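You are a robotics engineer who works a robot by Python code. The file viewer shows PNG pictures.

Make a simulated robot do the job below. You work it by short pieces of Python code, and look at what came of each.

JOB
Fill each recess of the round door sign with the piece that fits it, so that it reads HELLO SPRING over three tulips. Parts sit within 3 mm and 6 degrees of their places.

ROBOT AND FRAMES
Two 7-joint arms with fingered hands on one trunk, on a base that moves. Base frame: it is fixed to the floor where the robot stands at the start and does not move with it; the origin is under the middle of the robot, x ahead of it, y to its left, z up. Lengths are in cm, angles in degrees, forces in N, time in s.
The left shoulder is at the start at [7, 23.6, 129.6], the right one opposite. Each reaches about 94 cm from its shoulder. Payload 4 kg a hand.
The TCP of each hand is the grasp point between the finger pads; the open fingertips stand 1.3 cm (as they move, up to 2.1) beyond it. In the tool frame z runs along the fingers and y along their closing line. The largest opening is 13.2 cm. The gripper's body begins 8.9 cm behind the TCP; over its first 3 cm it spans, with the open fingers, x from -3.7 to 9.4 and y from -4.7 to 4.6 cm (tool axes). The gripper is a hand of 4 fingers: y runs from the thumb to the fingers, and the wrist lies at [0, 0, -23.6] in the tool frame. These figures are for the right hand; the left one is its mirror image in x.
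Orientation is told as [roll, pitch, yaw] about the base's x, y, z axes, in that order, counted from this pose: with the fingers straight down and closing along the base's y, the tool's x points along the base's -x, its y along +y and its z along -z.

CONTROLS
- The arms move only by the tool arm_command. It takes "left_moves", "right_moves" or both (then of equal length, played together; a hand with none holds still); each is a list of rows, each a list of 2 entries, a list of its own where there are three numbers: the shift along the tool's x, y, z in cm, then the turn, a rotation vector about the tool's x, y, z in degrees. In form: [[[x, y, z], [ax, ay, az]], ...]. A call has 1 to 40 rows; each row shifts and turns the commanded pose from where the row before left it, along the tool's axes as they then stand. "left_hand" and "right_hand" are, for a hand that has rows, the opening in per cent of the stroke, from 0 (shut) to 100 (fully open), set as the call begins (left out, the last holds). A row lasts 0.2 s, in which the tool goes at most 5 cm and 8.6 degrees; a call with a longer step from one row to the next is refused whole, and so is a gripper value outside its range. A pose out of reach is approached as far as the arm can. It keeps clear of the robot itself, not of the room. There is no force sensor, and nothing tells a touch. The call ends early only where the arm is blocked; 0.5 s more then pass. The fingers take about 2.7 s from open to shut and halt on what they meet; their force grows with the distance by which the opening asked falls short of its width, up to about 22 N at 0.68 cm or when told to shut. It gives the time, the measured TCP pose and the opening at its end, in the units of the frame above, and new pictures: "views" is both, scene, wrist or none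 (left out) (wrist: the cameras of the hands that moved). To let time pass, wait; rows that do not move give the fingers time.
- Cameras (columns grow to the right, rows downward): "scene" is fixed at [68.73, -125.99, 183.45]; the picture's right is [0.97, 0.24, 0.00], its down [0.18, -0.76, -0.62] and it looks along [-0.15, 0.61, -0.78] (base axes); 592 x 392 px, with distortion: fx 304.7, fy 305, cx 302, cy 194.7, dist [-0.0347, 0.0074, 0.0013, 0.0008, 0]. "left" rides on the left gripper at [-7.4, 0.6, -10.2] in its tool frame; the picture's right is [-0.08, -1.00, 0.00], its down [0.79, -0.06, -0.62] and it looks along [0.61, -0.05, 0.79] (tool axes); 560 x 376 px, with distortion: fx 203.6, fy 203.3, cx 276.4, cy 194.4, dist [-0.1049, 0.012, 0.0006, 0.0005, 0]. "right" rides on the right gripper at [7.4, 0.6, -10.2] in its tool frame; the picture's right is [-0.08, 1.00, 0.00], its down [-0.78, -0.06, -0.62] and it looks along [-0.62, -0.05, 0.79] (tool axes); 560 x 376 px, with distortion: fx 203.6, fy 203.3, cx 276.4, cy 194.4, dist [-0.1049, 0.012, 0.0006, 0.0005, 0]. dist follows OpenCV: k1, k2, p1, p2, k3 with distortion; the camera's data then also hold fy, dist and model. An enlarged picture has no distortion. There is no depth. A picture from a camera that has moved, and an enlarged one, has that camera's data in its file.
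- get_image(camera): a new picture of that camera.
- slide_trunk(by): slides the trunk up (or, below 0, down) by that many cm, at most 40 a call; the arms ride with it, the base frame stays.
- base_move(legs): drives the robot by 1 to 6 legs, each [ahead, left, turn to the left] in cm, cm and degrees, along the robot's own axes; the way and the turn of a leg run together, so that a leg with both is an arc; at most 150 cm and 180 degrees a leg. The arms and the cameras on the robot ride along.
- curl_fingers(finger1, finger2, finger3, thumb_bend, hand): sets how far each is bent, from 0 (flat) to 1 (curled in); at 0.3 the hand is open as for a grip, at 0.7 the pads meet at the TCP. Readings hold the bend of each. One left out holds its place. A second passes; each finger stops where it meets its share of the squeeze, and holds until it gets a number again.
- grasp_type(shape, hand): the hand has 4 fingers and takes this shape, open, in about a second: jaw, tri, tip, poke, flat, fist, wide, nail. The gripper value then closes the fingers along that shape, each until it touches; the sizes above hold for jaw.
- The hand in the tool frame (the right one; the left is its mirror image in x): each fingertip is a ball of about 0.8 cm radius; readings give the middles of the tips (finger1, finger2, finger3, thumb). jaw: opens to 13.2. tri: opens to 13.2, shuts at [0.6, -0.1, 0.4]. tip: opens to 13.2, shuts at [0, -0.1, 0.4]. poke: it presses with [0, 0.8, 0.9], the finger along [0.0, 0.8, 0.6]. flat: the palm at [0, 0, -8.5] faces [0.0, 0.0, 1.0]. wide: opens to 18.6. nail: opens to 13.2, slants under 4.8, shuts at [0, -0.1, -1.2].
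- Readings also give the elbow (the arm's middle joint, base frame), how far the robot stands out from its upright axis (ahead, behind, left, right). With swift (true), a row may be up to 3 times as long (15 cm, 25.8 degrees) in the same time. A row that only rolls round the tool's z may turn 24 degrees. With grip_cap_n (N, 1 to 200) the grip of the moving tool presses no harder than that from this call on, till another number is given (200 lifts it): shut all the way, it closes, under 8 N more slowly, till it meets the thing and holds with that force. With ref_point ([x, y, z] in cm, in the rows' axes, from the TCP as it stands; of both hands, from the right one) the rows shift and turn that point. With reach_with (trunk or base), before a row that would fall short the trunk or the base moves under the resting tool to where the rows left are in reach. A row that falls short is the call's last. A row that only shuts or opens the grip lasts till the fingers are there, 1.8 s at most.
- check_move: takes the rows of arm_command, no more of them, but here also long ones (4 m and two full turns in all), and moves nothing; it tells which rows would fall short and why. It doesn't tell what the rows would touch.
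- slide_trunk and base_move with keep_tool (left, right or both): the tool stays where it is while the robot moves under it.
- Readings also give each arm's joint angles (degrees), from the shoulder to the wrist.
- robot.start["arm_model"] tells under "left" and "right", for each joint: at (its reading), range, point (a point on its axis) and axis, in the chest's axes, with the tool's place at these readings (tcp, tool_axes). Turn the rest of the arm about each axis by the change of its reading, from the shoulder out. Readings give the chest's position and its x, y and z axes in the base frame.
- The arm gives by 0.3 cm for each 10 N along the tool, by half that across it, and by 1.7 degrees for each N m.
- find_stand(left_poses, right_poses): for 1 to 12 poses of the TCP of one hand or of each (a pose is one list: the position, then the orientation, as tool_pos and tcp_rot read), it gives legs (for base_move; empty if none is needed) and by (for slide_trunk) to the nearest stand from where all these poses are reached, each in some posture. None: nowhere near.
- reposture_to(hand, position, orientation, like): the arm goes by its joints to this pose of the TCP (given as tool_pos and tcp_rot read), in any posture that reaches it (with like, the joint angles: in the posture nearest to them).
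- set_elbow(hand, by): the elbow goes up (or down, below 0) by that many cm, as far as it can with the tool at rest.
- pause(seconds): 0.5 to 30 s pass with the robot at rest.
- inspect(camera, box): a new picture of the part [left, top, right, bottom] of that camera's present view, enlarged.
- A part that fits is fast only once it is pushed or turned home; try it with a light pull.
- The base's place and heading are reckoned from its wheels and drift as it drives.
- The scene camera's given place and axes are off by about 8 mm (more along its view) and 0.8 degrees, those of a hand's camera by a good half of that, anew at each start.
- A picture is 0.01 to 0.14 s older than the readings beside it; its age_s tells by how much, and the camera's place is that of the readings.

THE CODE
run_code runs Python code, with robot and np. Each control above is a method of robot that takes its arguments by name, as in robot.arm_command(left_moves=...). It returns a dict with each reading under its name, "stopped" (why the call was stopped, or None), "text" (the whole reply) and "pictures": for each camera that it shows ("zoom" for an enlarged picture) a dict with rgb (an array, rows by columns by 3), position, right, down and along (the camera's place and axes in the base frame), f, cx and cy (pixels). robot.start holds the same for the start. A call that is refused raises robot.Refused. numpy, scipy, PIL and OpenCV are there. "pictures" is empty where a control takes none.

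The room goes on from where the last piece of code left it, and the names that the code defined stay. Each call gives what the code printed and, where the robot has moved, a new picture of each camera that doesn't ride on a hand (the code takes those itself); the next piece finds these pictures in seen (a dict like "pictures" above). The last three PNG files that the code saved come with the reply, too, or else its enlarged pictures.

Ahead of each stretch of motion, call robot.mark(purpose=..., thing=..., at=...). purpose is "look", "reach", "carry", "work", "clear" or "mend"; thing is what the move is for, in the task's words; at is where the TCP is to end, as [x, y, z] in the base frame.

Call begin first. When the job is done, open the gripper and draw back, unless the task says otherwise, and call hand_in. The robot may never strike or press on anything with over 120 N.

Request:
begin()

```text
The code runs in /workdir/runs/start0.
time_s: 0.0
left_tool_pos: [48.46, -1.06, 111.93]
left_tcp_rot: [0.1, 0.1, 0.1]
left_width: 13.18
left_shape: jaw
left_bend: [0.3, 0.3, 0.3, 0.3]
left_fingertips: [[-2.33, 7.47, 0.51], [0.0, 7.41, 0.53], [2.33, 7.4, 0.51], [-0.05, -7.58, 0.38]]
left_joint angles: [121.7, 8.6, -105.9, 97.1, -75.3, 29.7, -92.1]
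left_elbow: [37.13, 25.91, 147.11]
right_tool_pos: [37.92, -41.27, 110.68]
right_tcp_rot: [0.0, 0.1, 0.0]
right_width: 13.2
right_shape: jaw
right_bend: [0.3, 0.3, 0.3, 0.3]
right_fingertips: [[2.33, 7.43, 0.58], [0.0, 7.33, 0.48], [-2.26, 7.37, 0.49], [-0.05, -7.47, 0.38]]
right_joint angles: [-5.9, 117.4, 13.1, 127.0, -77.5, 25.2, 44.5]
right_elbow: [11.73, -54.06, 145.94]
trunk travel left (down, up): [-77.5, 16.5]
robot x, y, heading: [0.05, 0.16, 0.3]
stands out: [58.6, 28.8, 31.8, 62.7]
chest position: [0.4, -0.31, 129.6]
chest axes: [[1.0, 0.0, -0.0029], [0.0, 1.0, 0.0016], [0.0029, -0.0016, 1.0]]
at 0 s; pictures: scene
```

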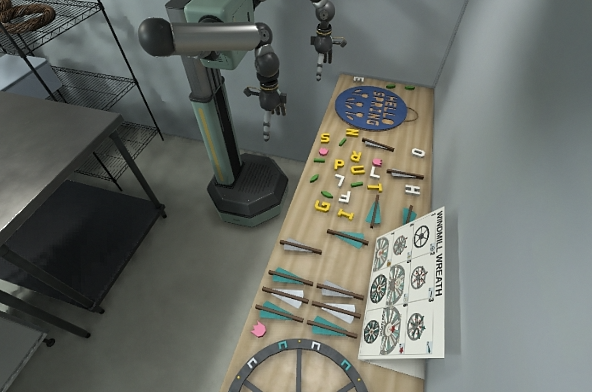

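```python
print(robot.start.keys())
print(robot.start['arm_model'])
import numpy as np, cv2
from PIL import Image
def save(p,name,s=1):
    im=Image.fromarray(np.asarray(p['rgb']).astype(np.uint8))
    if s!=1: im=im.resize((int(im.width*s),int(im.height*s)),Image.LANCZOS)
    im.save(name)
r=robot.inspect(camera='scene',box=[320,65,440,145]); z1=r['pictures']['zoom']; print({k:v for k,v in z1.items() if k!='rgb'}, z1['rgb'].shape); save(z1,'a.png')
r=robot.inspect(camera='scene',box=[295,120,445,230]); z2=r['pictures']['zoom']; save(z2,'b.png')
r=robot.inspect(camera='scene',box=[220,200,460,392]); z3=r['pictures']['zoom']; save(z3,'c.png')
print(r['text'])
```

```text
dict_keys(['stopped', 'text', 'time_s', 'left_tool_pos', 'left_tcp_rot', 'left_width', 'left_shape', 'left_bend', 'left_fingertips', 'left_joint angles', 'left_elbow', 'right_tool_pos', 'right_tcp_rot', 'right_width', 'right_shape', 'right_bend', 'right_fingertips', 'right_joint angles', 'right_elbow', 'trunk travel left (down, up)', 'robot x, y, heading', 'stands out', 'chest position', 'chest axes', 'pictures', 'arm_model'])
{'left': {'at': [121.69, 8.63, -105.85, 97.09, -75.34, 29.66, -92.05], 'range': [[-66.0, 170.0], [-23.0, 147.0], [-147.0, 147.0], [2.0, 144.0], [-84.0, 84.0], [-115.0, 115.0], [-172.0, 172.0]], 'point': [[6.62, 16.44, 0.02], [6.62, 23.76, 0.01], [15.37, 25.33, 5.45], [36.62, 26.02, 17.65], [43.85, -0.85, 13.12], [47.77, -0.73, 6.31], [47.79, -0.74, 0.81]], 'axis': [[0.0, -1.0, 0.0016], [-0.5279, 0.0014, 0.8493], [-0.8397, -0.1509, -0.5217], [0.473, 0.2687, -0.8391], [-0.8662, -0.0323, -0.4986], [-0.0361, 0.9993, -0.0019], [-0.0045, 0.0018, 1.0]], 'slides': [False, False, False, False, False, False, False], 'tcp': [47.87, -0.77, -17.32], 'tool_axes': [[-1.0, -0.0003, -0.0045], [-0.0003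, 1.0, -0.0018], [0.0045, -0.0018, -1.0]]}, 'right': {'at': [-5.88, 117.45, 13.15, 126.99, -77.48, 25.17, 44.45], 'range': [[-66.0, 170.0], [-23.0, 147.0], [-147.0, 147.0], [2.0, 144.0], [-84.0, 84.0], [-115.0, 115.0], [-172.0, 172.0]], 'point': [[6.62, -16.02, 0.07], [6.62, -23.34, 0.09], [7.1, -32.58, 4.88], [11.32, -53.81, 16.39], [34.66, -38.54, 12.31], [37.03, -40.94, 5.22], [37.06, -40.95, -0.28]], 'axis': [[0.0, -1.0, 0.0016], [-0.995, 0.0002, 0.0995], [0.0458, -0.8867, 0.4601], [-0.1404, 0.4503, 0.8818], [0.6317, -0.645, 0.4299], [0.7138, 0.7003, 0.0018], [0.0049, -0.0024, -1.0]], 'slides': [False, False, False, False, False, False, False], 'tcp': [37.14, -40.99, -18.41], 'tool_axes': [[-1.0, 0.0, -0.0049], [0.0, 1.0, -0.0024], [0.0049, -0.0024, -1.0]]}}
{'position': array([  68.73, -125.99,  183.45]), 'right': array([0.9718, 0.2357, 0.    ]), 'down': array([ 0.1841, -0.7589, -0.6246]), 'along': array([-0.1472,  0.607 , -0.7809]), 'f': 1464.3, 'cx': -83.3, 'cy': 631.6, 'age_s': 0.046} (393, 592, 3)
2.01 times; it has an f, cx and cy of its own
at 0 s; pictures: a.png, b.png, c.png
```

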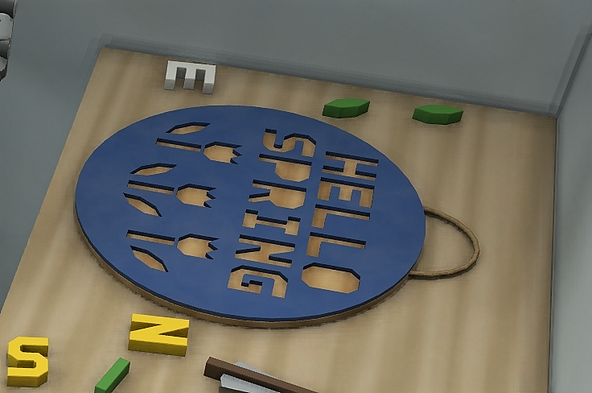

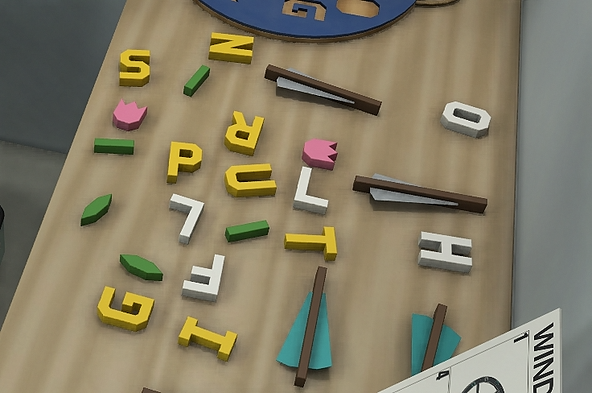

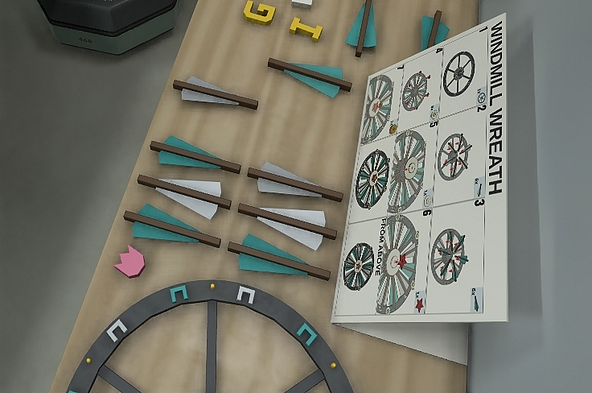

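```python
import pickle
L0=robot.get_image(camera='left')['pictures']['left']; R0=robot.get_image(camera='right')['pictures']['right']
S0=robot.get_image(camera='scene')['pictures']['scene']
for p in (L0,R0,S0): print({k:v for k,v in p.items() if k!='rgb'})
save(L0,'a.png',2); save(R0,'b.png',2); save(S0,'c.png',2)
```

```text
{'position': array([ 55.97,  -0.48, 122.01]), 'right': array([ 0.0774, -0.997 , -0.0023]), 'down': array([-0.7847, -0.0623,  0.6168]), 'along': array([-0.6151, -0.0459, -0.7871]), 'f': 203.6, 'cx': 276.4, 'cy': 194.4, 'fy': 203.3, 'dist': array([-0.1049,  0.012 ,  0.0006,  0.0005,  0.    ]), 'model': 'radial', 'age_s': 0.043}
{'position': array([ 30.48, -40.68, 121.05]), 'right': array([7.77e-02, 9.97e-01, 1.00e-04]), 'down': array([ 0.7852, -0.0613,  0.6162]), 'along': array([ 0.6144, -0.0477, -0.7876]), 'f': 203.6, 'cx': 276.4, 'cy': 194.4, 'fy': 203.3, 'dist': array([-0.1049,  0.012 ,  0.0006,  0.0005,  0.    ]), 'model': 'radial', 'age_s': 0.025}
{'position': array([  68.73, -125.99,  183.45]), 'right': array([0.9718, 0.2357, 0.    ]), 'down': array([ 0.1841, -0.7589, -0.6246]), 'along': array([-0.1472,  0.607 , -0.7809]), 'f': 304.7, 'cx': 302.0, 'cy': 194.7, 'fy': 305.0, 'dist': array([-0.0347,  0.0074,  0.0013,  0.0008,  0.    ]), 'model': 'radial', 'age_s': 0.046}
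at 0 s; pictures: a.png, b.png, c.png
```

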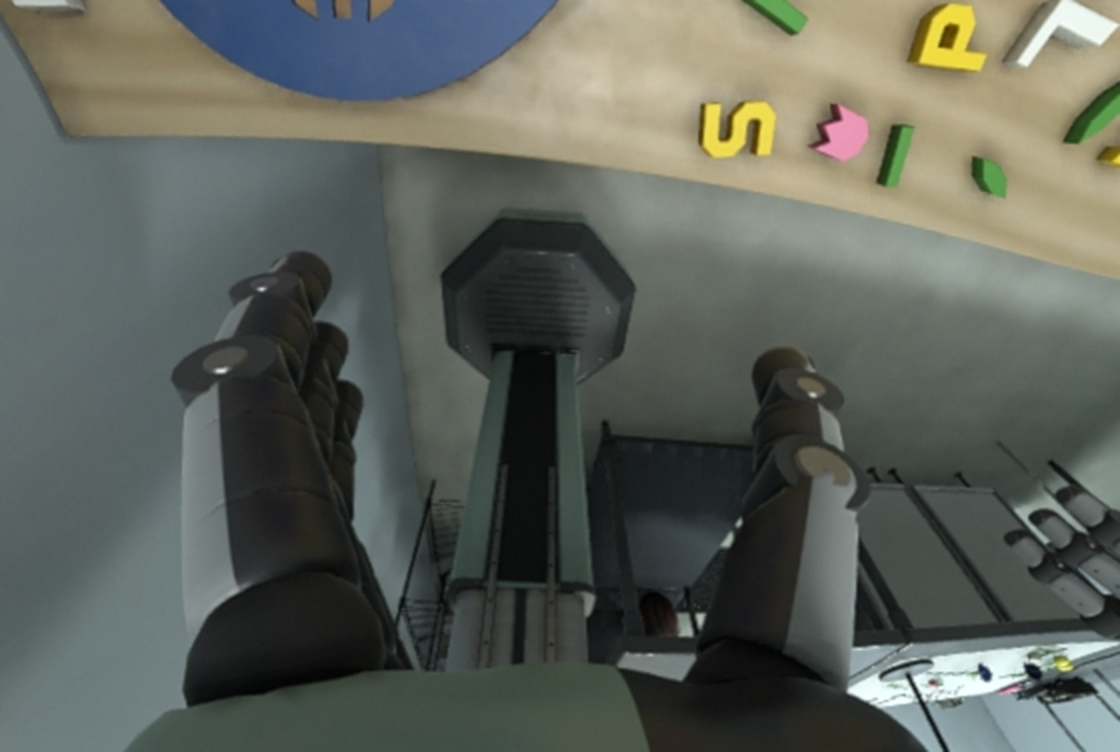

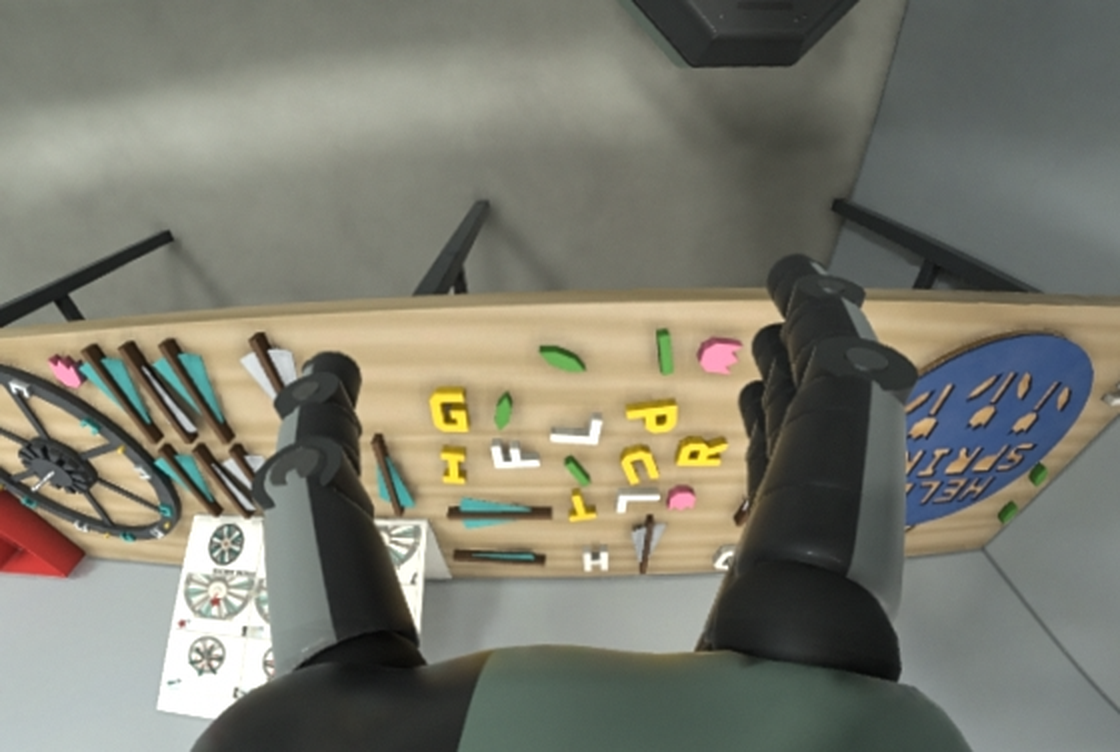

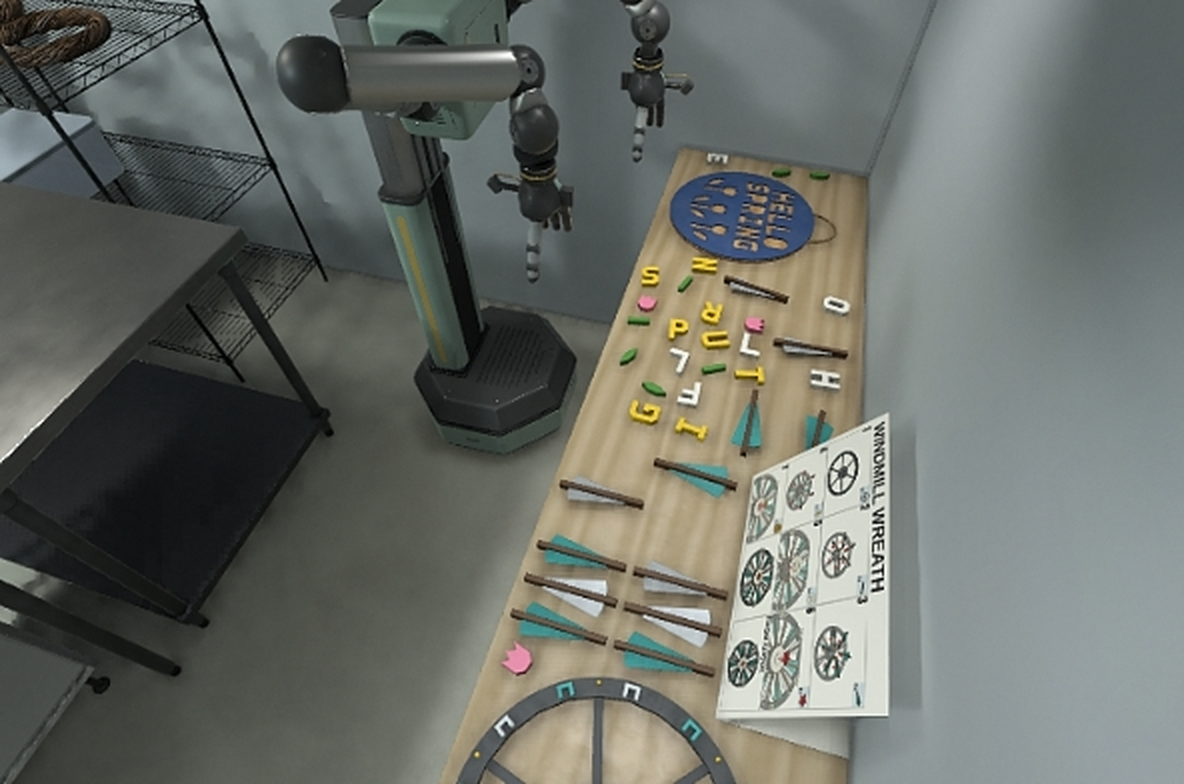

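```python
def K_of(p):
    return np.array([[p['f'],0,p['cx']],[0,p.get('fy',p['f']),p['cy']],[0,0,1.]]), np.asarray(p.get('dist',np.zeros(5)),float)
def Rc(p):
    M=np.array([p['right'],p['down'],p['along']],float)
    u,_,vt=np.linalg.svd(M); return u@vt
def ray(p,uv):
    K,d=K_of(p); uv=np.asarray(uv,float).reshape(-1,1,2)
    n=cv2.undistortPointsIter(uv,K,d,None,None,(3,50,1e-9)).reshape(-1,2)
    v=np.c_[n,np.ones(len(n))]@Rc(p)
    return v/np.linalg.norm(v,axis=1,keepdims=True)
def proj(p,X):
    K,d=K_of(p); X=np.asarray(X,float).reshape(-1,3)
    c=(X-p['position'])@Rc(p).T
    x=c[:,0]/c[:,2]; y=c[:,1]/c[:,2]; r2=x*x+y*y
    k=1+d[0]*r2+d[1]*r2*r2+d[4]*r2**3
    xd=x*k+2*d[2]*x*y+d[3]*(r2+2*x*x); yd=y*k+d[2]*(r2+2*y*y)+2*d[3]*x*y
    o=np.c_[K[0,0]*xd+K[0,2],K[1,1]*yd+K[1,2]]
    o[c[:,2]<=0]=-1e4
    return o
def onz(p,uv,z):
    v=ray(p,uv); t=(z-p['position'][2])/v[:,2]; return p['position']+v*t[:,None]
def tri(obs):
    A=np.zeros((3,3));b=np.zeros(3)
    for p,uv in obs:
        v=ray(p,uv)[0];M=np.eye(3)-np.outer(v,v);A+=M;b+=M@p['position']
    X=np.linalg.solve(A,b)
    return X,[float(np.linalg.norm(proj(p,X)[0]-uv)) for p,uv in obs]
h=lambda a,b:np.array([a/2-.25,b/2-.25])
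print(tri([(S0,h(647,302)),(R0,h(720,356)),(L0,h(845,130))]))
print(tri([(R0,h(720,356)),(L0,h(845,130))]))
print(tri([(S0,h(638,320)),(R0,h(664,353)),(L0,h(900,156))]))
print(tri([(R0,h(664,353)),(L0,h(900,156))]))
print(tri([(S0,h(628,355)),(R0,h(561,360)),(L0,h(992,177))]))
print(tri([(S0,h(825,378)),(R0,h(596,561))]))
print(tri([(S0,h(517,657)),(R0,h(64,372))]))
print(tri([(S0,h(820,175)),(R0,h(1010,513))]))
def top(p,z,x0,x1,y0,y1,s):
    # picture: up = +x, left = +y ; s px per cm
    xs=x1-(np.arange(int((x1-x0)*s))+.5)/s; ys=y1-(np.arange(int((y1-y0)*s))+.5)/s
    Y,X=np.meshgrid(ys,xs); P=np.c_[X.ravel(),Y.ravel(),np.full(X.size,z)]
    uv=proj(p,P).astype(np.float32).reshape(X.shape+(2,))
    return cv2.remap(np.asarray(p['rgb']).astype(np.uint8),uv[...,0],uv[...,1],cv2.INTER_CUBIC)
def grid(im,x0,x1,y0,y1,s,step=5):
    im=im.copy()
    for x in np.arange(np.ceil(x0/step)*step,x1,step):
        r=int((x1-x)*s); cv2.line(im,(0,r),(12,r),(255,0,0),1); cv2.putText(im,'%g'%x,(14,r+4),0,0.4,(255,0,0),1)
    for y in np.arange(np.ceil(y0/step)*step,y1,step):
        c=int((y1-y)*s); cv2.line(im,(c,0),(c,12),(255,0,0),1); cv2.putText(im,'%g'%y,(c-10,24),0,0.4,(255,0,0),1)
    return im
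```

```text
(array([ 54.98391125, -24.17312341,  86.3242775 ]), [2.948426059235911, 4.895568948963459, 8.179682850405639])
(array([ 55.95794098, -24.58287322,  84.64259127]), [1.1779091016086045, 1.7705043507745037])
(array([ 54.07009229, -30.20872224,  86.26212054]), [2.810242247560327, 4.499322206532992, 7.210127501832243])
(array([ 55.00419142, -30.75386506,  84.65214356]), [0.6121420585970695, 0.8851953682682626])
(array([ 54.10556577, -40.81818564,  86.14649214]), [2.874500612557859, 4.363158208748925, 7.27938647794603])
(array([ 93.70841017, -38.16335044,  87.21401972]), [1.512012291595454, 1.9338490695297363])
(array([  49.87660642, -103.9402122 ,   86.2056431 ]), [0.6457366653032192, 0.9030138263627973])
(array([91.7106278 , 36.89750163, 87.254556  ]), [2.4373083913275098, 4.598973367478258])
at 0 s; pictures: none, as the robot has not moved
```

```python
zs=[]
for box in ([325,70,425,135],[305,120,405,186],[300,165,400,231],[360,130,450,200]):
    zs.append(robot.inspect(camera='scene',box=box)['pictures']['zoom'])
a=(45,105,-5,45,18)
Image.fromarray(grid(top(zs[0],86,*a),*a)).save('a.png')
a=(45,105,-65,-5,17)
Image.fromarray(grid(top(z2,86,*a),*a)).save('b.png')
save(zs[0],'c.png',2)
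```

```text
at 0 s; pictures: a.png, b.png, c.png
```

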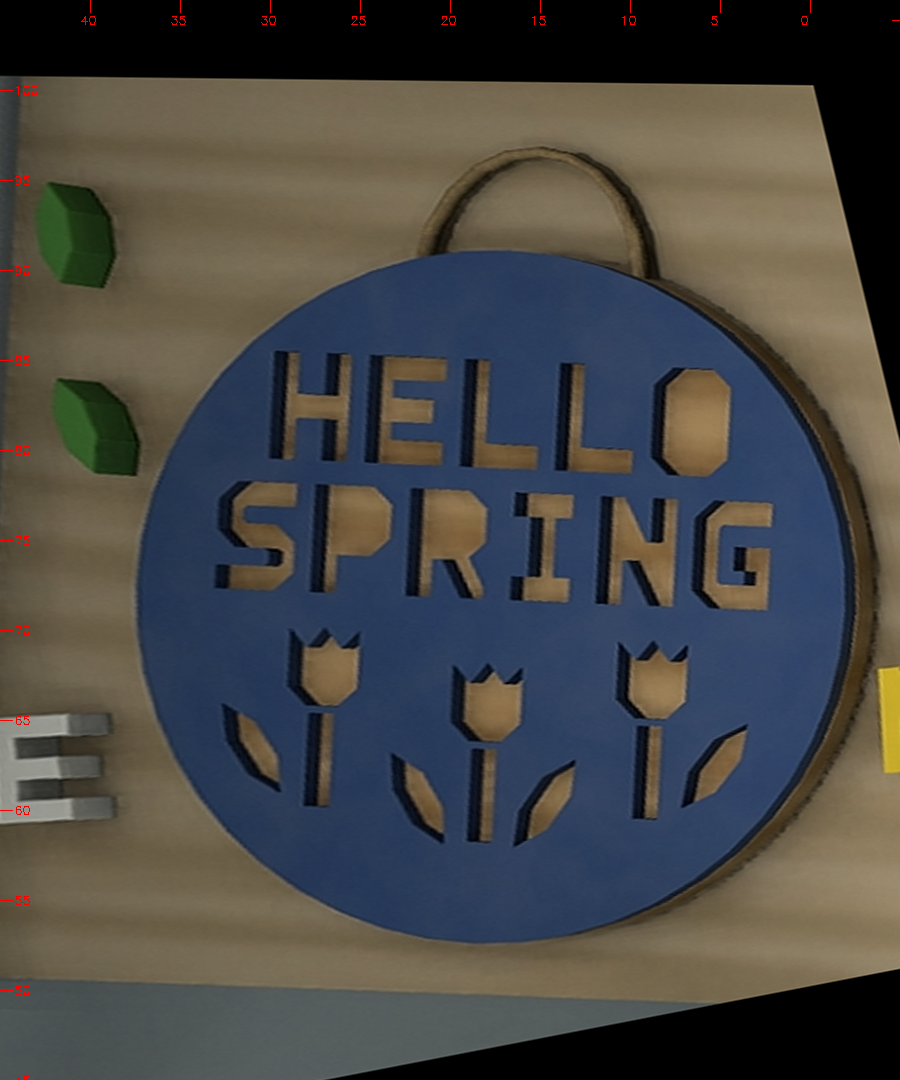

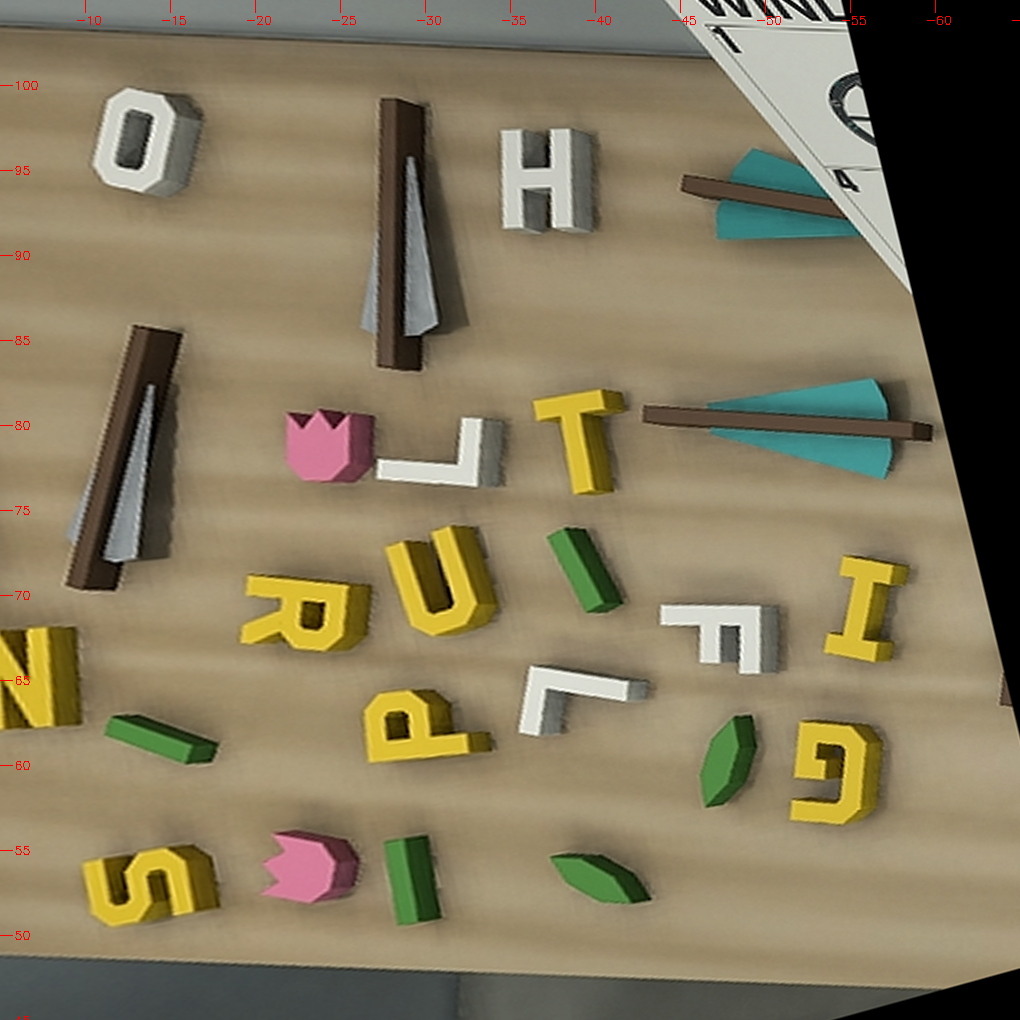

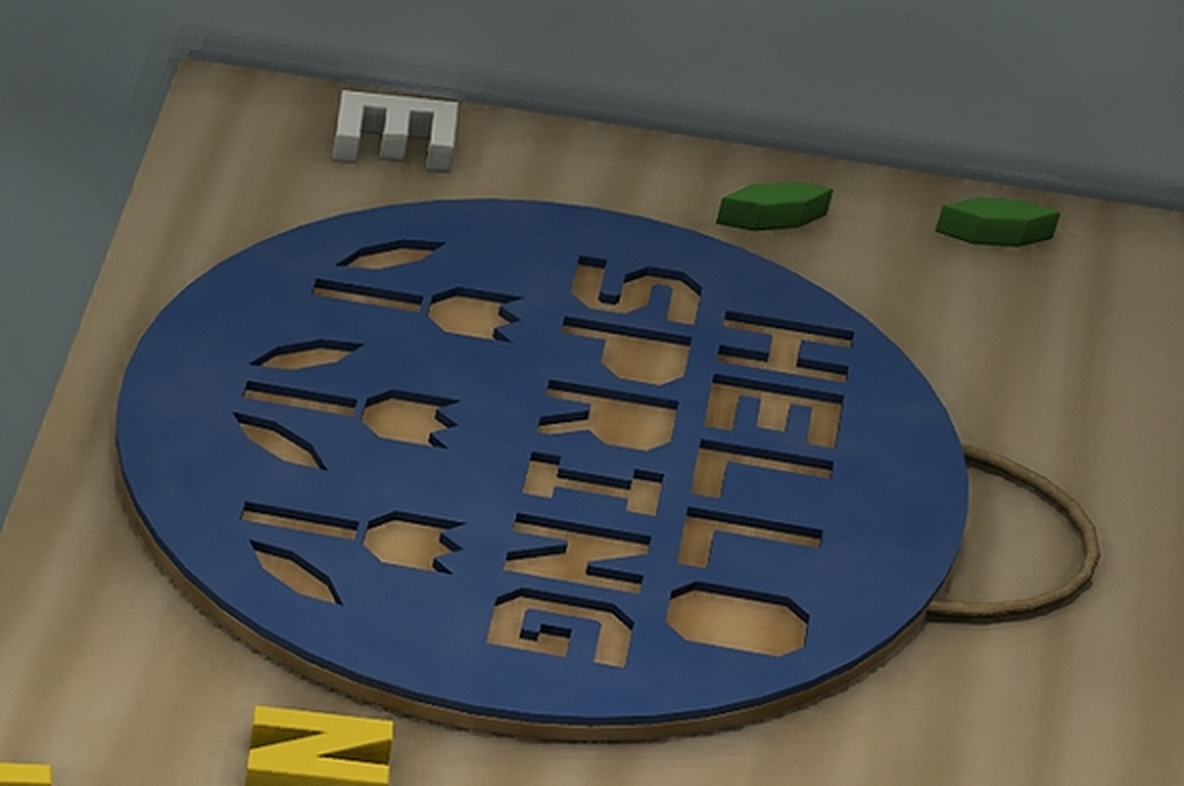

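```python
q1=robot.inspect(camera='right',box=[420,130,560,290])['pictures']['zoom']; save(q1,'a.png',2)
q2=robot.inspect(camera='left',box=[0,0,330,220])['pictures']['zoom']; save(q2,'b.png',2)
q3=robot.inspect(camera='scene',box=[130,0,400,240])['pictures']['zoom']; save(q3,'c.png',2)
print(q1['rgb'].shape,q2['rgb'].shape,q3['rgb'].shape)
# floor points
print('base L',onz(L0,[h(442,270),h(500,215),h(585,215),h(635,285),h(445,335),h(625,345)],15).round(1))
print('wall-floor L',onz(L0,[h(381,150),h(400,350),h(420,480)],0).round(1))
print('legs R',onz(R0,[h(838,203),h(484,205),h(170,236),h(1030,290),h(430,290)],2).round(1))
print('wall-floor R',onz(R0,[h(908,5),h(860,200),h(830,280)],0).round(1))
print('table corner',tri([(S0,h(680,147)),(L0,h(66,135))]))
print('table corner2',tri([(S0,h(868,177)),(R0,h(985,548))]))
print('table edge L',onz(L0,[h(66,135),h(380,146),h(700,185),h(1100,272),h(20,50)],83.5).round(1))
```

```text
(375, 560, 3) (375, 560, 3) (393, 592, 3)
base L [[ 11.6  27.1  15. ]
 [ 27.5  11.2  15. ]
 [ 29.1 -10.4  15. ]
 [ 11.3 -26.7  15. ]
 [ -9.2  27.9  15. ]
 [ -8.5 -27.4  15. ]]
wall-floor L [[ 39.5  45.5   0. ]
 [-25.8  48.8  -0. ]
 [-98.6  50.8   0. ]]
legs R [[  61.2   39.7    2. ]
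 [  56.5  -62.1    2. ]
 [  52.4 -163.8    2. ]
 [  91.1  127.     2. ]
 [  80.5  -83.7    2. ]]
wall-floor R [[13.  47.1  0. ]
 [60.9 47.9  0. ]
 [86.5 45.9  0. ]]
table corner (array([52.78823004, 31.55594434, 94.79956311]), [1.4652007193385337, 7.767644066372128])
table corner2 (array([105.32399347,  41.29655719,  86.34747998]), [2.025609659110392, 3.369503954813927])
table edge L [[ 52.6  45.2  83.5]
 [ 51.1  14.1  83.5]
 [ 49.9 -13.9  83.5]
 [ 48.5 -65.1  83.5]
 [ 58.8  45.1  83.5]]
at 0 s; pictures: a.png, b.png, c.png
```

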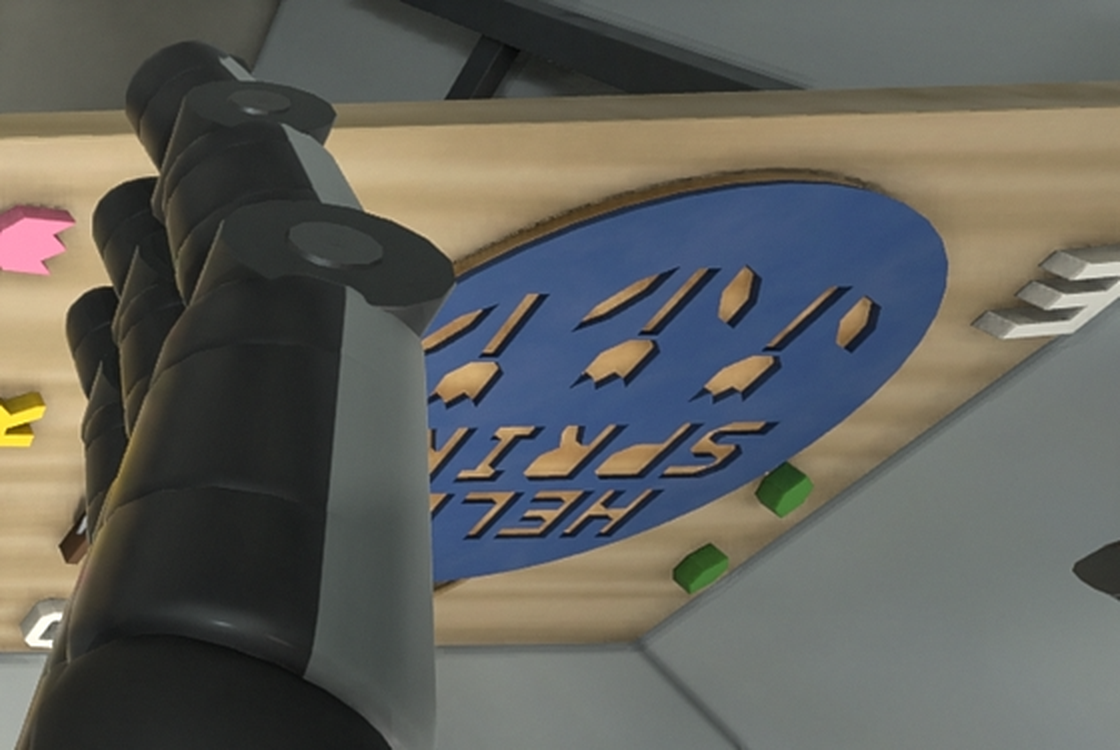

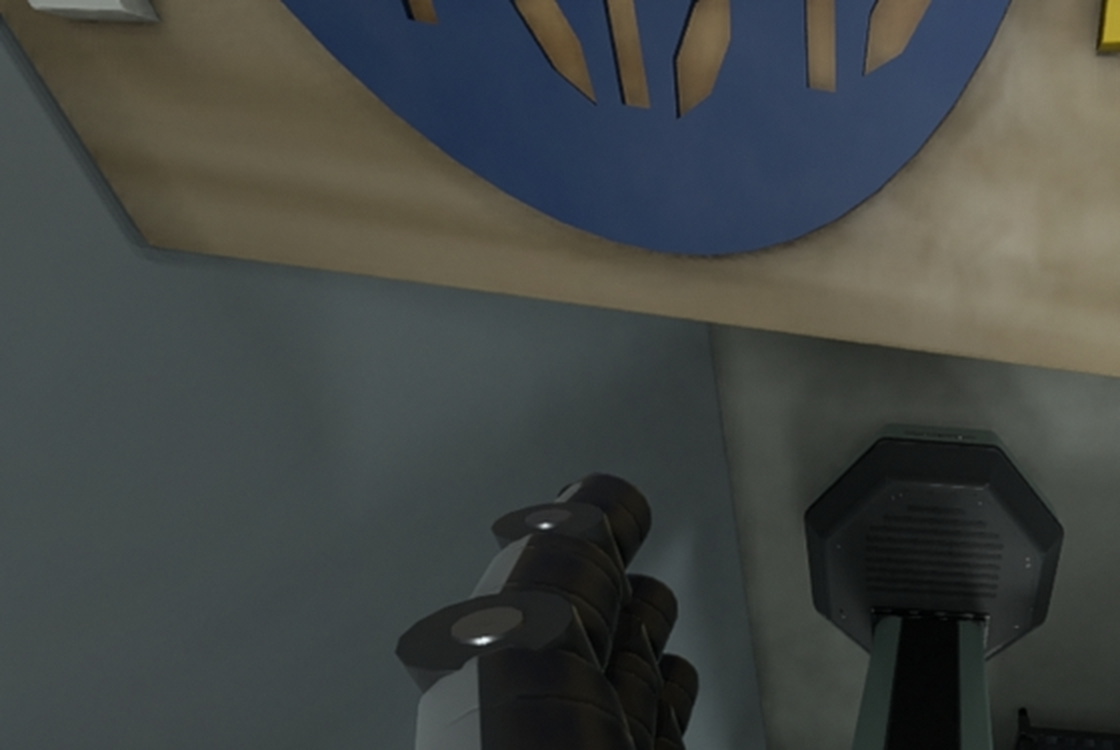

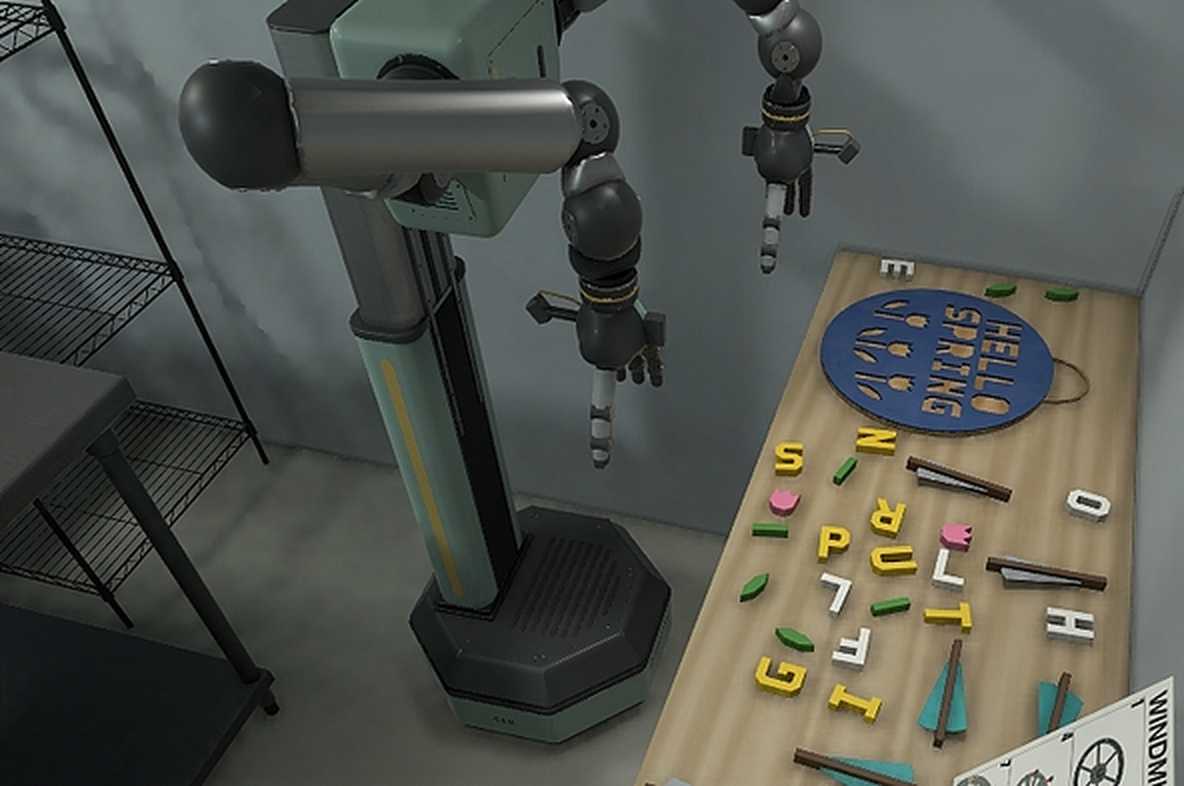

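```python
from scipy.spatial.transform import Rotation as Rot
from scipy.optimize import least_squares
AM=robot.start['arm_model']
R00=np.diag([-1.,1,-1])
def Rtool(rpy): return Rot.from_euler('xyz',rpy,degrees=True).as_matrix()@R00
def rpy_of(R): return Rot.from_matrix(R@R00).as_euler('xyz',degrees=True)
def rod(a,t):
    K=np.array([[0,-a[2],a[1]],[a[2],0,-a[0]],[-a[1],a[0],0]]); return np.eye(3)+np.sin(t)*K+(1-np.cos(t))*K@K
def fk(hd,q):
    m=AM[hd]; R=np.eye(3); t=np.zeros(3); pts=[]
    for i in range(7):
        a=np.array(m['axis'][i]); a=a/np.linalg.norm(a); p=np.array(m['point'][i])
        pts.append(R@p+t)
        Ri=rod(a,np.radians(q[i]-m['at'][i])); t=R@(p-Ri@p)+t; R=R@Ri
    return R@np.array(m['tcp'])+t, R@np.array(m['tool_axes']).T, np.array(pts)
def ik(hd,P,R,chest,q0,w=0.002):
    m=AM[hd]; rg=np.array(m['range'])
    def f(q):
        p,r,_=fk(hd,q); return np.r_[p+chest-P,Rot.from_matrix(r@R.T).as_rotvec()*30,(q-q0)*w]
    s=least_squares(f,np.clip(q0,rg[:,0]+3.1,rg[:,1]-3.1),bounds=(rg[:,0]+3,rg[:,1]-3),max_nfev=60)
    return s.x,np.linalg.norm(s.fun[:6]),fk(hd,s.x)[2]+chest
qr=np.array(AM['right']['at']); ql=np.array(AM['left']['at'])
tg={'Hp':(95,-36),'Op':(97,-13),'Sp':(54,-14),'leafp':(54,-40),'Gp':(60,-53),'Hs':(82,27),'Ss':(75,30),'Os':(82,6),'leafs':(63,31),'leaf2':(60,14)}
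for bx,by,cz in [(25,0,129.6),(30,0,129.6),(30,3,125),(33,0,135)]:
    print(bx,by,cz)
    for k,(x,y) in tg.items():
        q,e,pts=ik('right',np.array([x,y,88.]),Rtool([0,0,0]),np.array([bx+.4,by-.3,cz]),qr)
        print('  ',k,round(e,2),q.round(0),pts[3].round(0))
print(robot.find_stand(right_poses=[[x,y,88,0,0,0] for x,y in tg.values()])['text'])
print(robot.find_stand(right_poses=[[x,y,88,0,0,0] for x,y in tg.values()],left_poses=[[93,40,88,0,0,0],[62,41,88,0,0,90],[82,22,88,0,0,0]])['text'])
```

```text
25 0 129.6
   Hp 10.2 [-63. 144.  24.  84. -32.  22.  50.] [ 59. -43. 140.]
   Op 18.64 [-63. 144.  39.  98. -35.  11.  62.] [ 59. -42. 141.]
   Sp 6.36 [-63. 144.  35. 141. -41. -10.  88.] [ 59. -43. 141.]
   leafp 0.0 [-25.  97.  -4. 133. -64. -15.  41.] [ 36. -58. 132.]
   Gp 0.0 [-19. 103. -14. 110. -55.   1.  21.] [ 37. -58. 135.]
   Hs 37.77 [-63. 144.  54. 123. -30.   3.  85.] [ 59. -42. 142.]
   Ss 38.62 [-63. 144.  56. 128. -30.   1.  90.] [ 59. -42. 142.]
   Os 22.84 [-63. 144.  48. 118. -36.   4.  79.] [ 59. -42. 141.]
   leafs 38.14 [-63. 144.  57. 136. -30.  -0.  96.] [ 59. -42. 142.]
   leaf2 25.03 [-63. 144.  52. 138. -35.  -2.  94.] [ 59. -42. 141.]
30 0 129.6
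   Hp 7.04 [-63. 144.  23.  87. -34.  21.  51.] [ 64. -43. 140.]
   Op 15.97 [-63. 144.  39. 102. -37.  10.  64.] [ 64. -42. 141.]
   Sp 8.49 [-63. 144.  31. 141. -37.  -8.  86.] [ 64. -43. 141.]
   leafp 0.0 [-13. 109. -30. 140. -46. -17.  40.] [ 42. -57. 139.]
   Gp 0.0 [ -9. 112. -35. 117. -42.   2.  23.] [ 41. -57. 140.]
   Hs 36.67 [-63. 144.  55. 126. -30.   2.  88.] [ 64. -42. 142.]
   Ss 37.9 [-63. 144.  56. 131. -30.   1.  92.] [ 64. -42. 142.]
   Os 21.45 [-63. 144.  48. 123. -37.   3.  82.] [ 64. -42. 141.]
   leafs 38.08 [-63. 144.  57. 140. -30.  -1.  99.] [ 64. -42. 142.]
   leaf2 25.17 [-63. 144.  52. 141. -35.  -2.  96.] [ 64. -42. 141.]
30 3 125
   Hp 4.4 [-63. 144.  26.  80. -41.  27.  46.] [ 64. -40. 136.]
   Op 12.61 [-63. 144.  43.  98. -43.  14.  62.] [ 64. -39. 136.]
   Sp 6.99 [-63. 144.  39. 141. -47.  -2.  91.] [ 64. -39. 136.]
   leafp 0.05 [ 23. 110. -53. 141. -58.  -9.  36.] [ 35. -54. 135.]
   Gp 0.0 [ -1. 117. -40. 116. -43.   9.  20.] [ 40. -52. 139.]
   Hs 32.65 [-63. 144.  58. 125. -34.   4.  89.] [ 64. -39. 137.]
   Ss 33.83 [-63. 144.  60. 131. -34.   3.  94.] [ 64. -39. 137.]
   Os 17.51 [-63. 144.  53. 121. -43.   5.  82.] [ 64. -39. 137.]
   leafs 33.98 [-63. 144.  62. 140. -34.   1. 101.] [ 64. -39. 137.]
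   leaf2 21.13 [-63. 144.  58. 141. -41.   2. 100.] [ 64. -39. 137.]
33 0 135
   Hp 8.51 [-63. 144.  17.  93. -26.  16.  54.] [ 67. -43. 146.]
   Op 17.31 [-63. 144.  34. 106. -31.   7.  66.] [ 67. -43. 146.]
   Sp 0.01 [  71.   28. -116.  141.  -81.  -38.  114.] [ 70. -37. 123.]
   leafp 0.0 [-25. 104. -31. 136. -37. -26.  32.] [ 45. -58. 140.]
   Gp 0.0 [-18. 108. -36. 115. -33.  -4.  20.] [ 45. -57. 143.]
   Hs 38.47 [-63. 144.  50. 129. -27.  -1.  87.] [ 67. -42. 147.]
   Ss 39.92 [-63. 144.  51. 134. -27.  -2.  91.] [ 67. -42. 147.]
   Os 23.41 [-63. 144.  43. 125. -32.  -1.  81.] [ 67. -42. 146.]
   leafs 40.48 [-63. 144.  52. 141. -27.  -3.  96.] [ 67. -42. 147.]
   leaf2 28.01 [-63. 144.  44. 141. -30.  -4.  92.] [ 67. -42. 147.]
legs: [[37.5, 7.5, 0.0], [0.0, 0.0, 30.0]]
by: 10.0
legs: [[37.5, 15.0, 0.0], [0.0, 0.0, 15.0]]
by: 10.0
at 0 s; pictures: scene
```

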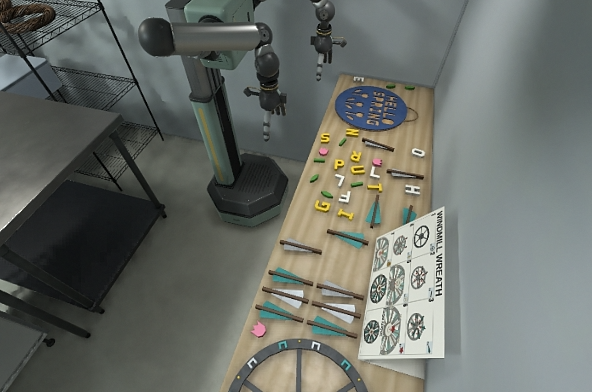

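```python
def bestik(hd,P,R,chest,seeds=None,ey=38):
    m=AM[hd]; rg=np.array(m['range']); best=None
    for q0 in seeds or [np.array([110,20,-100,90,-70,20,0.]),np.array([80,40,-90,60,-60,-40,0.])]:
        def f(q):
            p,r,pts=fk(hd,q)
            return np.r_[p+chest-P,Rot.from_matrix(r@R.T).as_rotvec()*30,(q-q0)[:6]*0.001,max(0,pts[3][1]+chest[1]-ey)]
        s=least_squares(f,q0,bounds=(rg[:,0]+3,rg[:,1]-3),max_nfev=40)
        e=np.linalg.norm(np.r_[s.fun[:6],s.fun[-1]])
        if best is None or e<best[1]: best=(s.x,e,fk(hd,s.x)[2]+chest)
        if e<0.05: break
    return best
tg2=dict(tg); tg2.update({'Ep':(62,41),'lfp':(93,40),'Ip':(69,-55),'tul':(79,-24)})
for hd in ('left','right'):
  for bx,by,cz in [(28,-5,135),(33,-5,135),(33,-5,145)]:
    print(hd,bx,by,cz)
    for k,(x,y) in tg2.items():
        q,e,pts=bestik(hd,np.array([x,y,88.]),Rtool([0,0,0]),np.array([bx+.4,by-.3,cz]))
        print('  ',k,round(e,2),q.round(0),pts[3].round(0))
```

```text
left 28 -5 135
   Hp 15.22 [  56.  -20.  -51.   35.  -52.  -51. -167.] [ 63.   4. 119.]
   Op 4.68 [  84.  -20. -144.   30.  -45.   37. -109.] [ 67.   5. 129.]
   Sp 0.0 [  87.  -14. -118.  109.  -65.  -12.  -59.] [ 68.   7. 132.]
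   leafp 10.78 [  45.  -20.  -84.   74.  -78.  -46. -100.] [ 57.   4. 113.]
   Gp 18.77 [  19.  -20.  -72.   75.  -25.  -74. -169.] [ 46.   4. 105.]
   Hs 0.0 [ 101.   37. -142.   90.  -45.    9. -128.] [ 64.  38. 138.]
   Ss 3.4 [ 103.   42. -144.   99.  -48.    4. -126.] [ 62.  40. 139.]
   Os 0.0 [  88.   19. -118.   84.  -62.    1. -114.] [ 69.  27. 133.]
   leafs 7.45 [ 102.   46. -144.  119.  -54.  -12. -115.] [ 60.  42. 138.]
   leaf2 0.0 [  92.   38. -131.  130.  -57.  -23.  -95.] [ 64.  38. 134.]
   Ep 11.9 [ 101.   56. -144.  105.  -57.   -4. -134.] [ 56.  46. 137.]
   lfp 0.0 [  84.   29. -130.   35.  -58.   30. -163.] [ 66.  33. 130.]
   Ip 21.34 [  44.  -20.  -76.   62.  -51.  -47. -134.] [ 58.   4. 113.]
   tul 2.33 [  68.  -20.  -85.   42.  -79.  -22. -122.] [ 64.   4. 124.]
left 33 -5 135
   Hp 13.32 [  58.  -20.  -60.   37.  -60.  -45. -152.] [ 68.   4. 120.]
   Op 2.14 [  86.  -20. -140.   36.  -50.   34. -108.] [ 72.   5. 130.]
   Sp 0.0 [  86.  -19. -119.  113.  -66.  -14.  -50.] [ 72.   4. 131.]
   leafp 8.16 [   6.  -20.  -74.   84.  -25.  -95. -169.] [ 45.   4. 104.]
   Gp 18.11 [  15.  -20.  -76.   78.  -22.  -77. -169.] [ 49.   4. 105.]
   Hs 1.53 [ 103.   39. -144.   99.  -46.    4. -124.] [ 68.  39. 139.]
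   Ss 5.06 [ 103.   44. -144.  108.  -50.   -3. -122.] [ 66.  41. 139.]
   Os 0.0 [  89.   22. -118.   96.  -62.   -4. -107.] [ 73.  29. 133.]
   leafs 8.47 [  99.   46. -144.  128.  -57.  -21. -106.] [ 65.  42. 137.]
   leaf2 0.0 [  89.   38. -131.  137.  -60.  -30.  -89.] [ 69.  38. 132.]
   Ep 13.53 [  99.   58. -144.  115.  -60.  -13. -128.] [ 60.  47. 136.]
   lfp 0.32 [  96.   38. -144.   62.  -45.   26. -147.] [ 69.  38. 135.]
   Ip 20.76 [  26.  -20.  -71.   70.  -34.  -66. -159.] [ 55.   4. 107.]
   tul 0.98 [  69.  -20.  -90.   50.  -81.  -20. -112.] [ 69.   4. 124.]
left 33 -5 145
   Hp 14.53 [  48.  -20.  -58.   34.  -44.  -49. -169.] [ 65.   4. 125.]
   Op 4.33 [  74.  -20. -144.   29.  -42.   29. -109.] [ 70.   5. 134.]
   Sp 0.0 [  70.  -17. -127.   99.  -62.  -23.  -64.] [ 70.   6. 132.]
   leafp 7.14 [  10.  -20.  -76.   69.  -24.  -82. -169.] [ 46.   4. 114.]
   Gp 17.74 [  16.  -20.  -77.   67.  -21.  -67. -169.] [ 49.   4. 115.]
   Hs 0.0 [  88.   37. -142.   88.  -37.    1. -129.] [ 69.  38. 142.]
   Ss 3.24 [  88.   41. -144.   96.  -39.   -6. -128.] [ 67.  40. 142.]
   Os 0.0 [  78.   18. -121.   83.  -54.   -8. -114.] [ 73.  27. 136.]
   leafs 6.93 [  84.   46. -144.  111.  -43.  -23. -121.] [ 65.  42. 140.]
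   leaf2 0.0 [  73.   37. -131.  121.  -49.  -36. -105.] [ 67.  38. 135.]
   Ep 11.15 [  82.   55. -144.   99.  -42.  -13. -138.] [ 61.  46. 140.]
   lfp 0.0 [  74.   33. -126.   40.  -48.   22. -160.] [ 69.  35. 135.]
   Ip 20.62 [  24.  -20.  -74.   61.  -27.  -59. -165.] [ 54.   4. 117.]
   tul 1.45 [  35.  -20.  -46.   44.  -53.  -74. -169.] [ 60.   4. 120.]
right 28 -5 135
   Hp 0.0 [  83.   20. -120.   40.  -64.   20.   26.] [ 68. -38. 130.]
   Op 0.38 [  80.  -12. -144.   20.  -55.   42.   51.] [ 68. -19. 127.]
   Sp 0.0 [  82.   17. -121.  132.  -69.  -27.  111.] [ 68. -36. 129.]
   leafp 0.0 [  86.   81. -127.  135.  -59.  -28.   46.] [ 43. -63. 133.]
   Gp 0.0 [  89.   90. -121.  114.  -60.  -12.   21.] [ 38. -63. 133.]
   Hs 11.5 [ 63. -20. -79.  45. -67. -30.  52.] [ 64. -14. 122.]
   Ss 11.89 [ 61. -20. -82.  54. -69. -31.  61.] [ 63. -14. 120.]
   Os 0.0 [  82.  -17. -114.   48.  -68.    9.   68.] [ 67. -16. 129.]
   leafs 11.38 [ 54. -20. -83.  66. -73. -37.  73.] [ 61. -14. 117.]
   leaf2 0.37 [  70.  -20. -101.   78.  -81.  -17.   98.] [ 65. -14. 124.]
   Ep 17.82 [ 18. -20. -70.  75. -21. -76.   4.] [ 46. -14. 105.]
   lfp 23.54 [ 59. -20. -72.  43. -50. -34.  35.] [ 63. -14. 120.]
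   Ip 0.0 [  91.   77. -122.   98.  -60.   -4.   20.] [ 46. -62. 134.]
   tul 0.0 [  86.   33. -114.   94.  -64.   -5.   61.] [ 65. -45. 132.]
right 33 -5 135
   Hp 0.0 [  86.   32. -117.   63.  -62.   10.   35.] [ 71. -45. 132.]
   Op 0.0 [  85.    2. -121.   48.  -63.   17.   52.] [ 75. -27. 131.]
   Sp 0.0 [  82.   10. -126.  137.  -69.  -32.  124.] [ 74. -32. 129.]
   leafp 0.0 [  82.   88. -128.  140.  -57.  -34.   42.] [ 43. -63. 133.]
   Gp 0.0 [  86.   98. -120.  120.  -60.  -16.   18.] [ 38. -63. 134.]
   Hs 10.27 [ 63. -20. -82.  51. -70. -29.  60.] [ 68. -14. 121.]
   Ss 11.17 [ 59. -20. -83.  59. -71. -32.  67.] [ 67. -14. 119.]
   Os 0.0 [  83.  -12. -113.   65.  -68.    3.   79.] [ 73. -19. 130.]
   leafs 11.39 [ 49. -20. -83.  71. -75. -42.  76.] [ 64. -14. 115.]
   leaf2 1.12 [  69.  -20. -103.   86.  -81.  -19.  106.] [ 69. -14. 123.]
   Ep 17.05 [ 13. -20. -74.  79. -13. -80.  -1.] [ 48. -14. 105.]
   lfp 21.88 [ 59. -20. -75.  46. -52. -33.  41.] [ 68. -14. 120.]
   Ip 0.0 [  90.   85. -121.  106.  -60.   -8.   19.] [ 46. -63. 134.]
   tul 0.0 [  86.   37. -114.  105.  -65.  -10.   66.] [ 69. -47. 132.]
right 33 -5 145
   Hp 0.0 [  74.   24. -120.   46.  -54.   13.   30.] [ 71. -40. 135.]
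   Op 0.0 [  74.   -9. -142.   28.  -47.   31.   58.] [ 72. -21. 133.]
   Sp 0.0 [  62.   19. -123.  120.  -65.  -43.  100.] [ 69. -37. 128.]
   leafp 0.0 [  71.   74. -137.  125.  -32.  -36.   33.] [ 50. -61. 139.]
   Gp 0.0 [  77.   84. -132.  108.  -37.  -16.   17.] [ 46. -63. 142.]
   Hs 10.83 [ 37. -20. -59.  47. -45. -60.  15.] [ 60. -14. 121.]
   Ss 11.12 [ 29. -20. -62.  55. -38. -66.  13.] [ 57. -14. 118.]
   Os 0.0 [  69.  -17. -115.   46.  -63.   -2.   67.] [ 70. -16. 132.]
   leafs 9.36 [ 14. -20. -69.  67. -18. -78.  -2.] [ 49. -14. 115.]
   leaf2 0.0 [ 49. -20. -98.  66. -79. -38.  86.] [ 63. -14. 124.]
   Ep 16.69 [ 16. -20. -75.  66. -20. -68.   7.] [ 50. -14. 115.]
   lfp 23.17 [ 46. -20. -68.  43. -38. -43.  19.] [ 63. -14. 124.]
   Ip 0.0 [  78.   74. -127.   94.  -41.   -7.   19.] [ 52. -61. 141.]
   tul 0.0 [  77.   31. -121.   93.  -52.  -12.   60.] [ 70. -44. 137.]
at 0 s; pictures: none, as the robot has not moved
```

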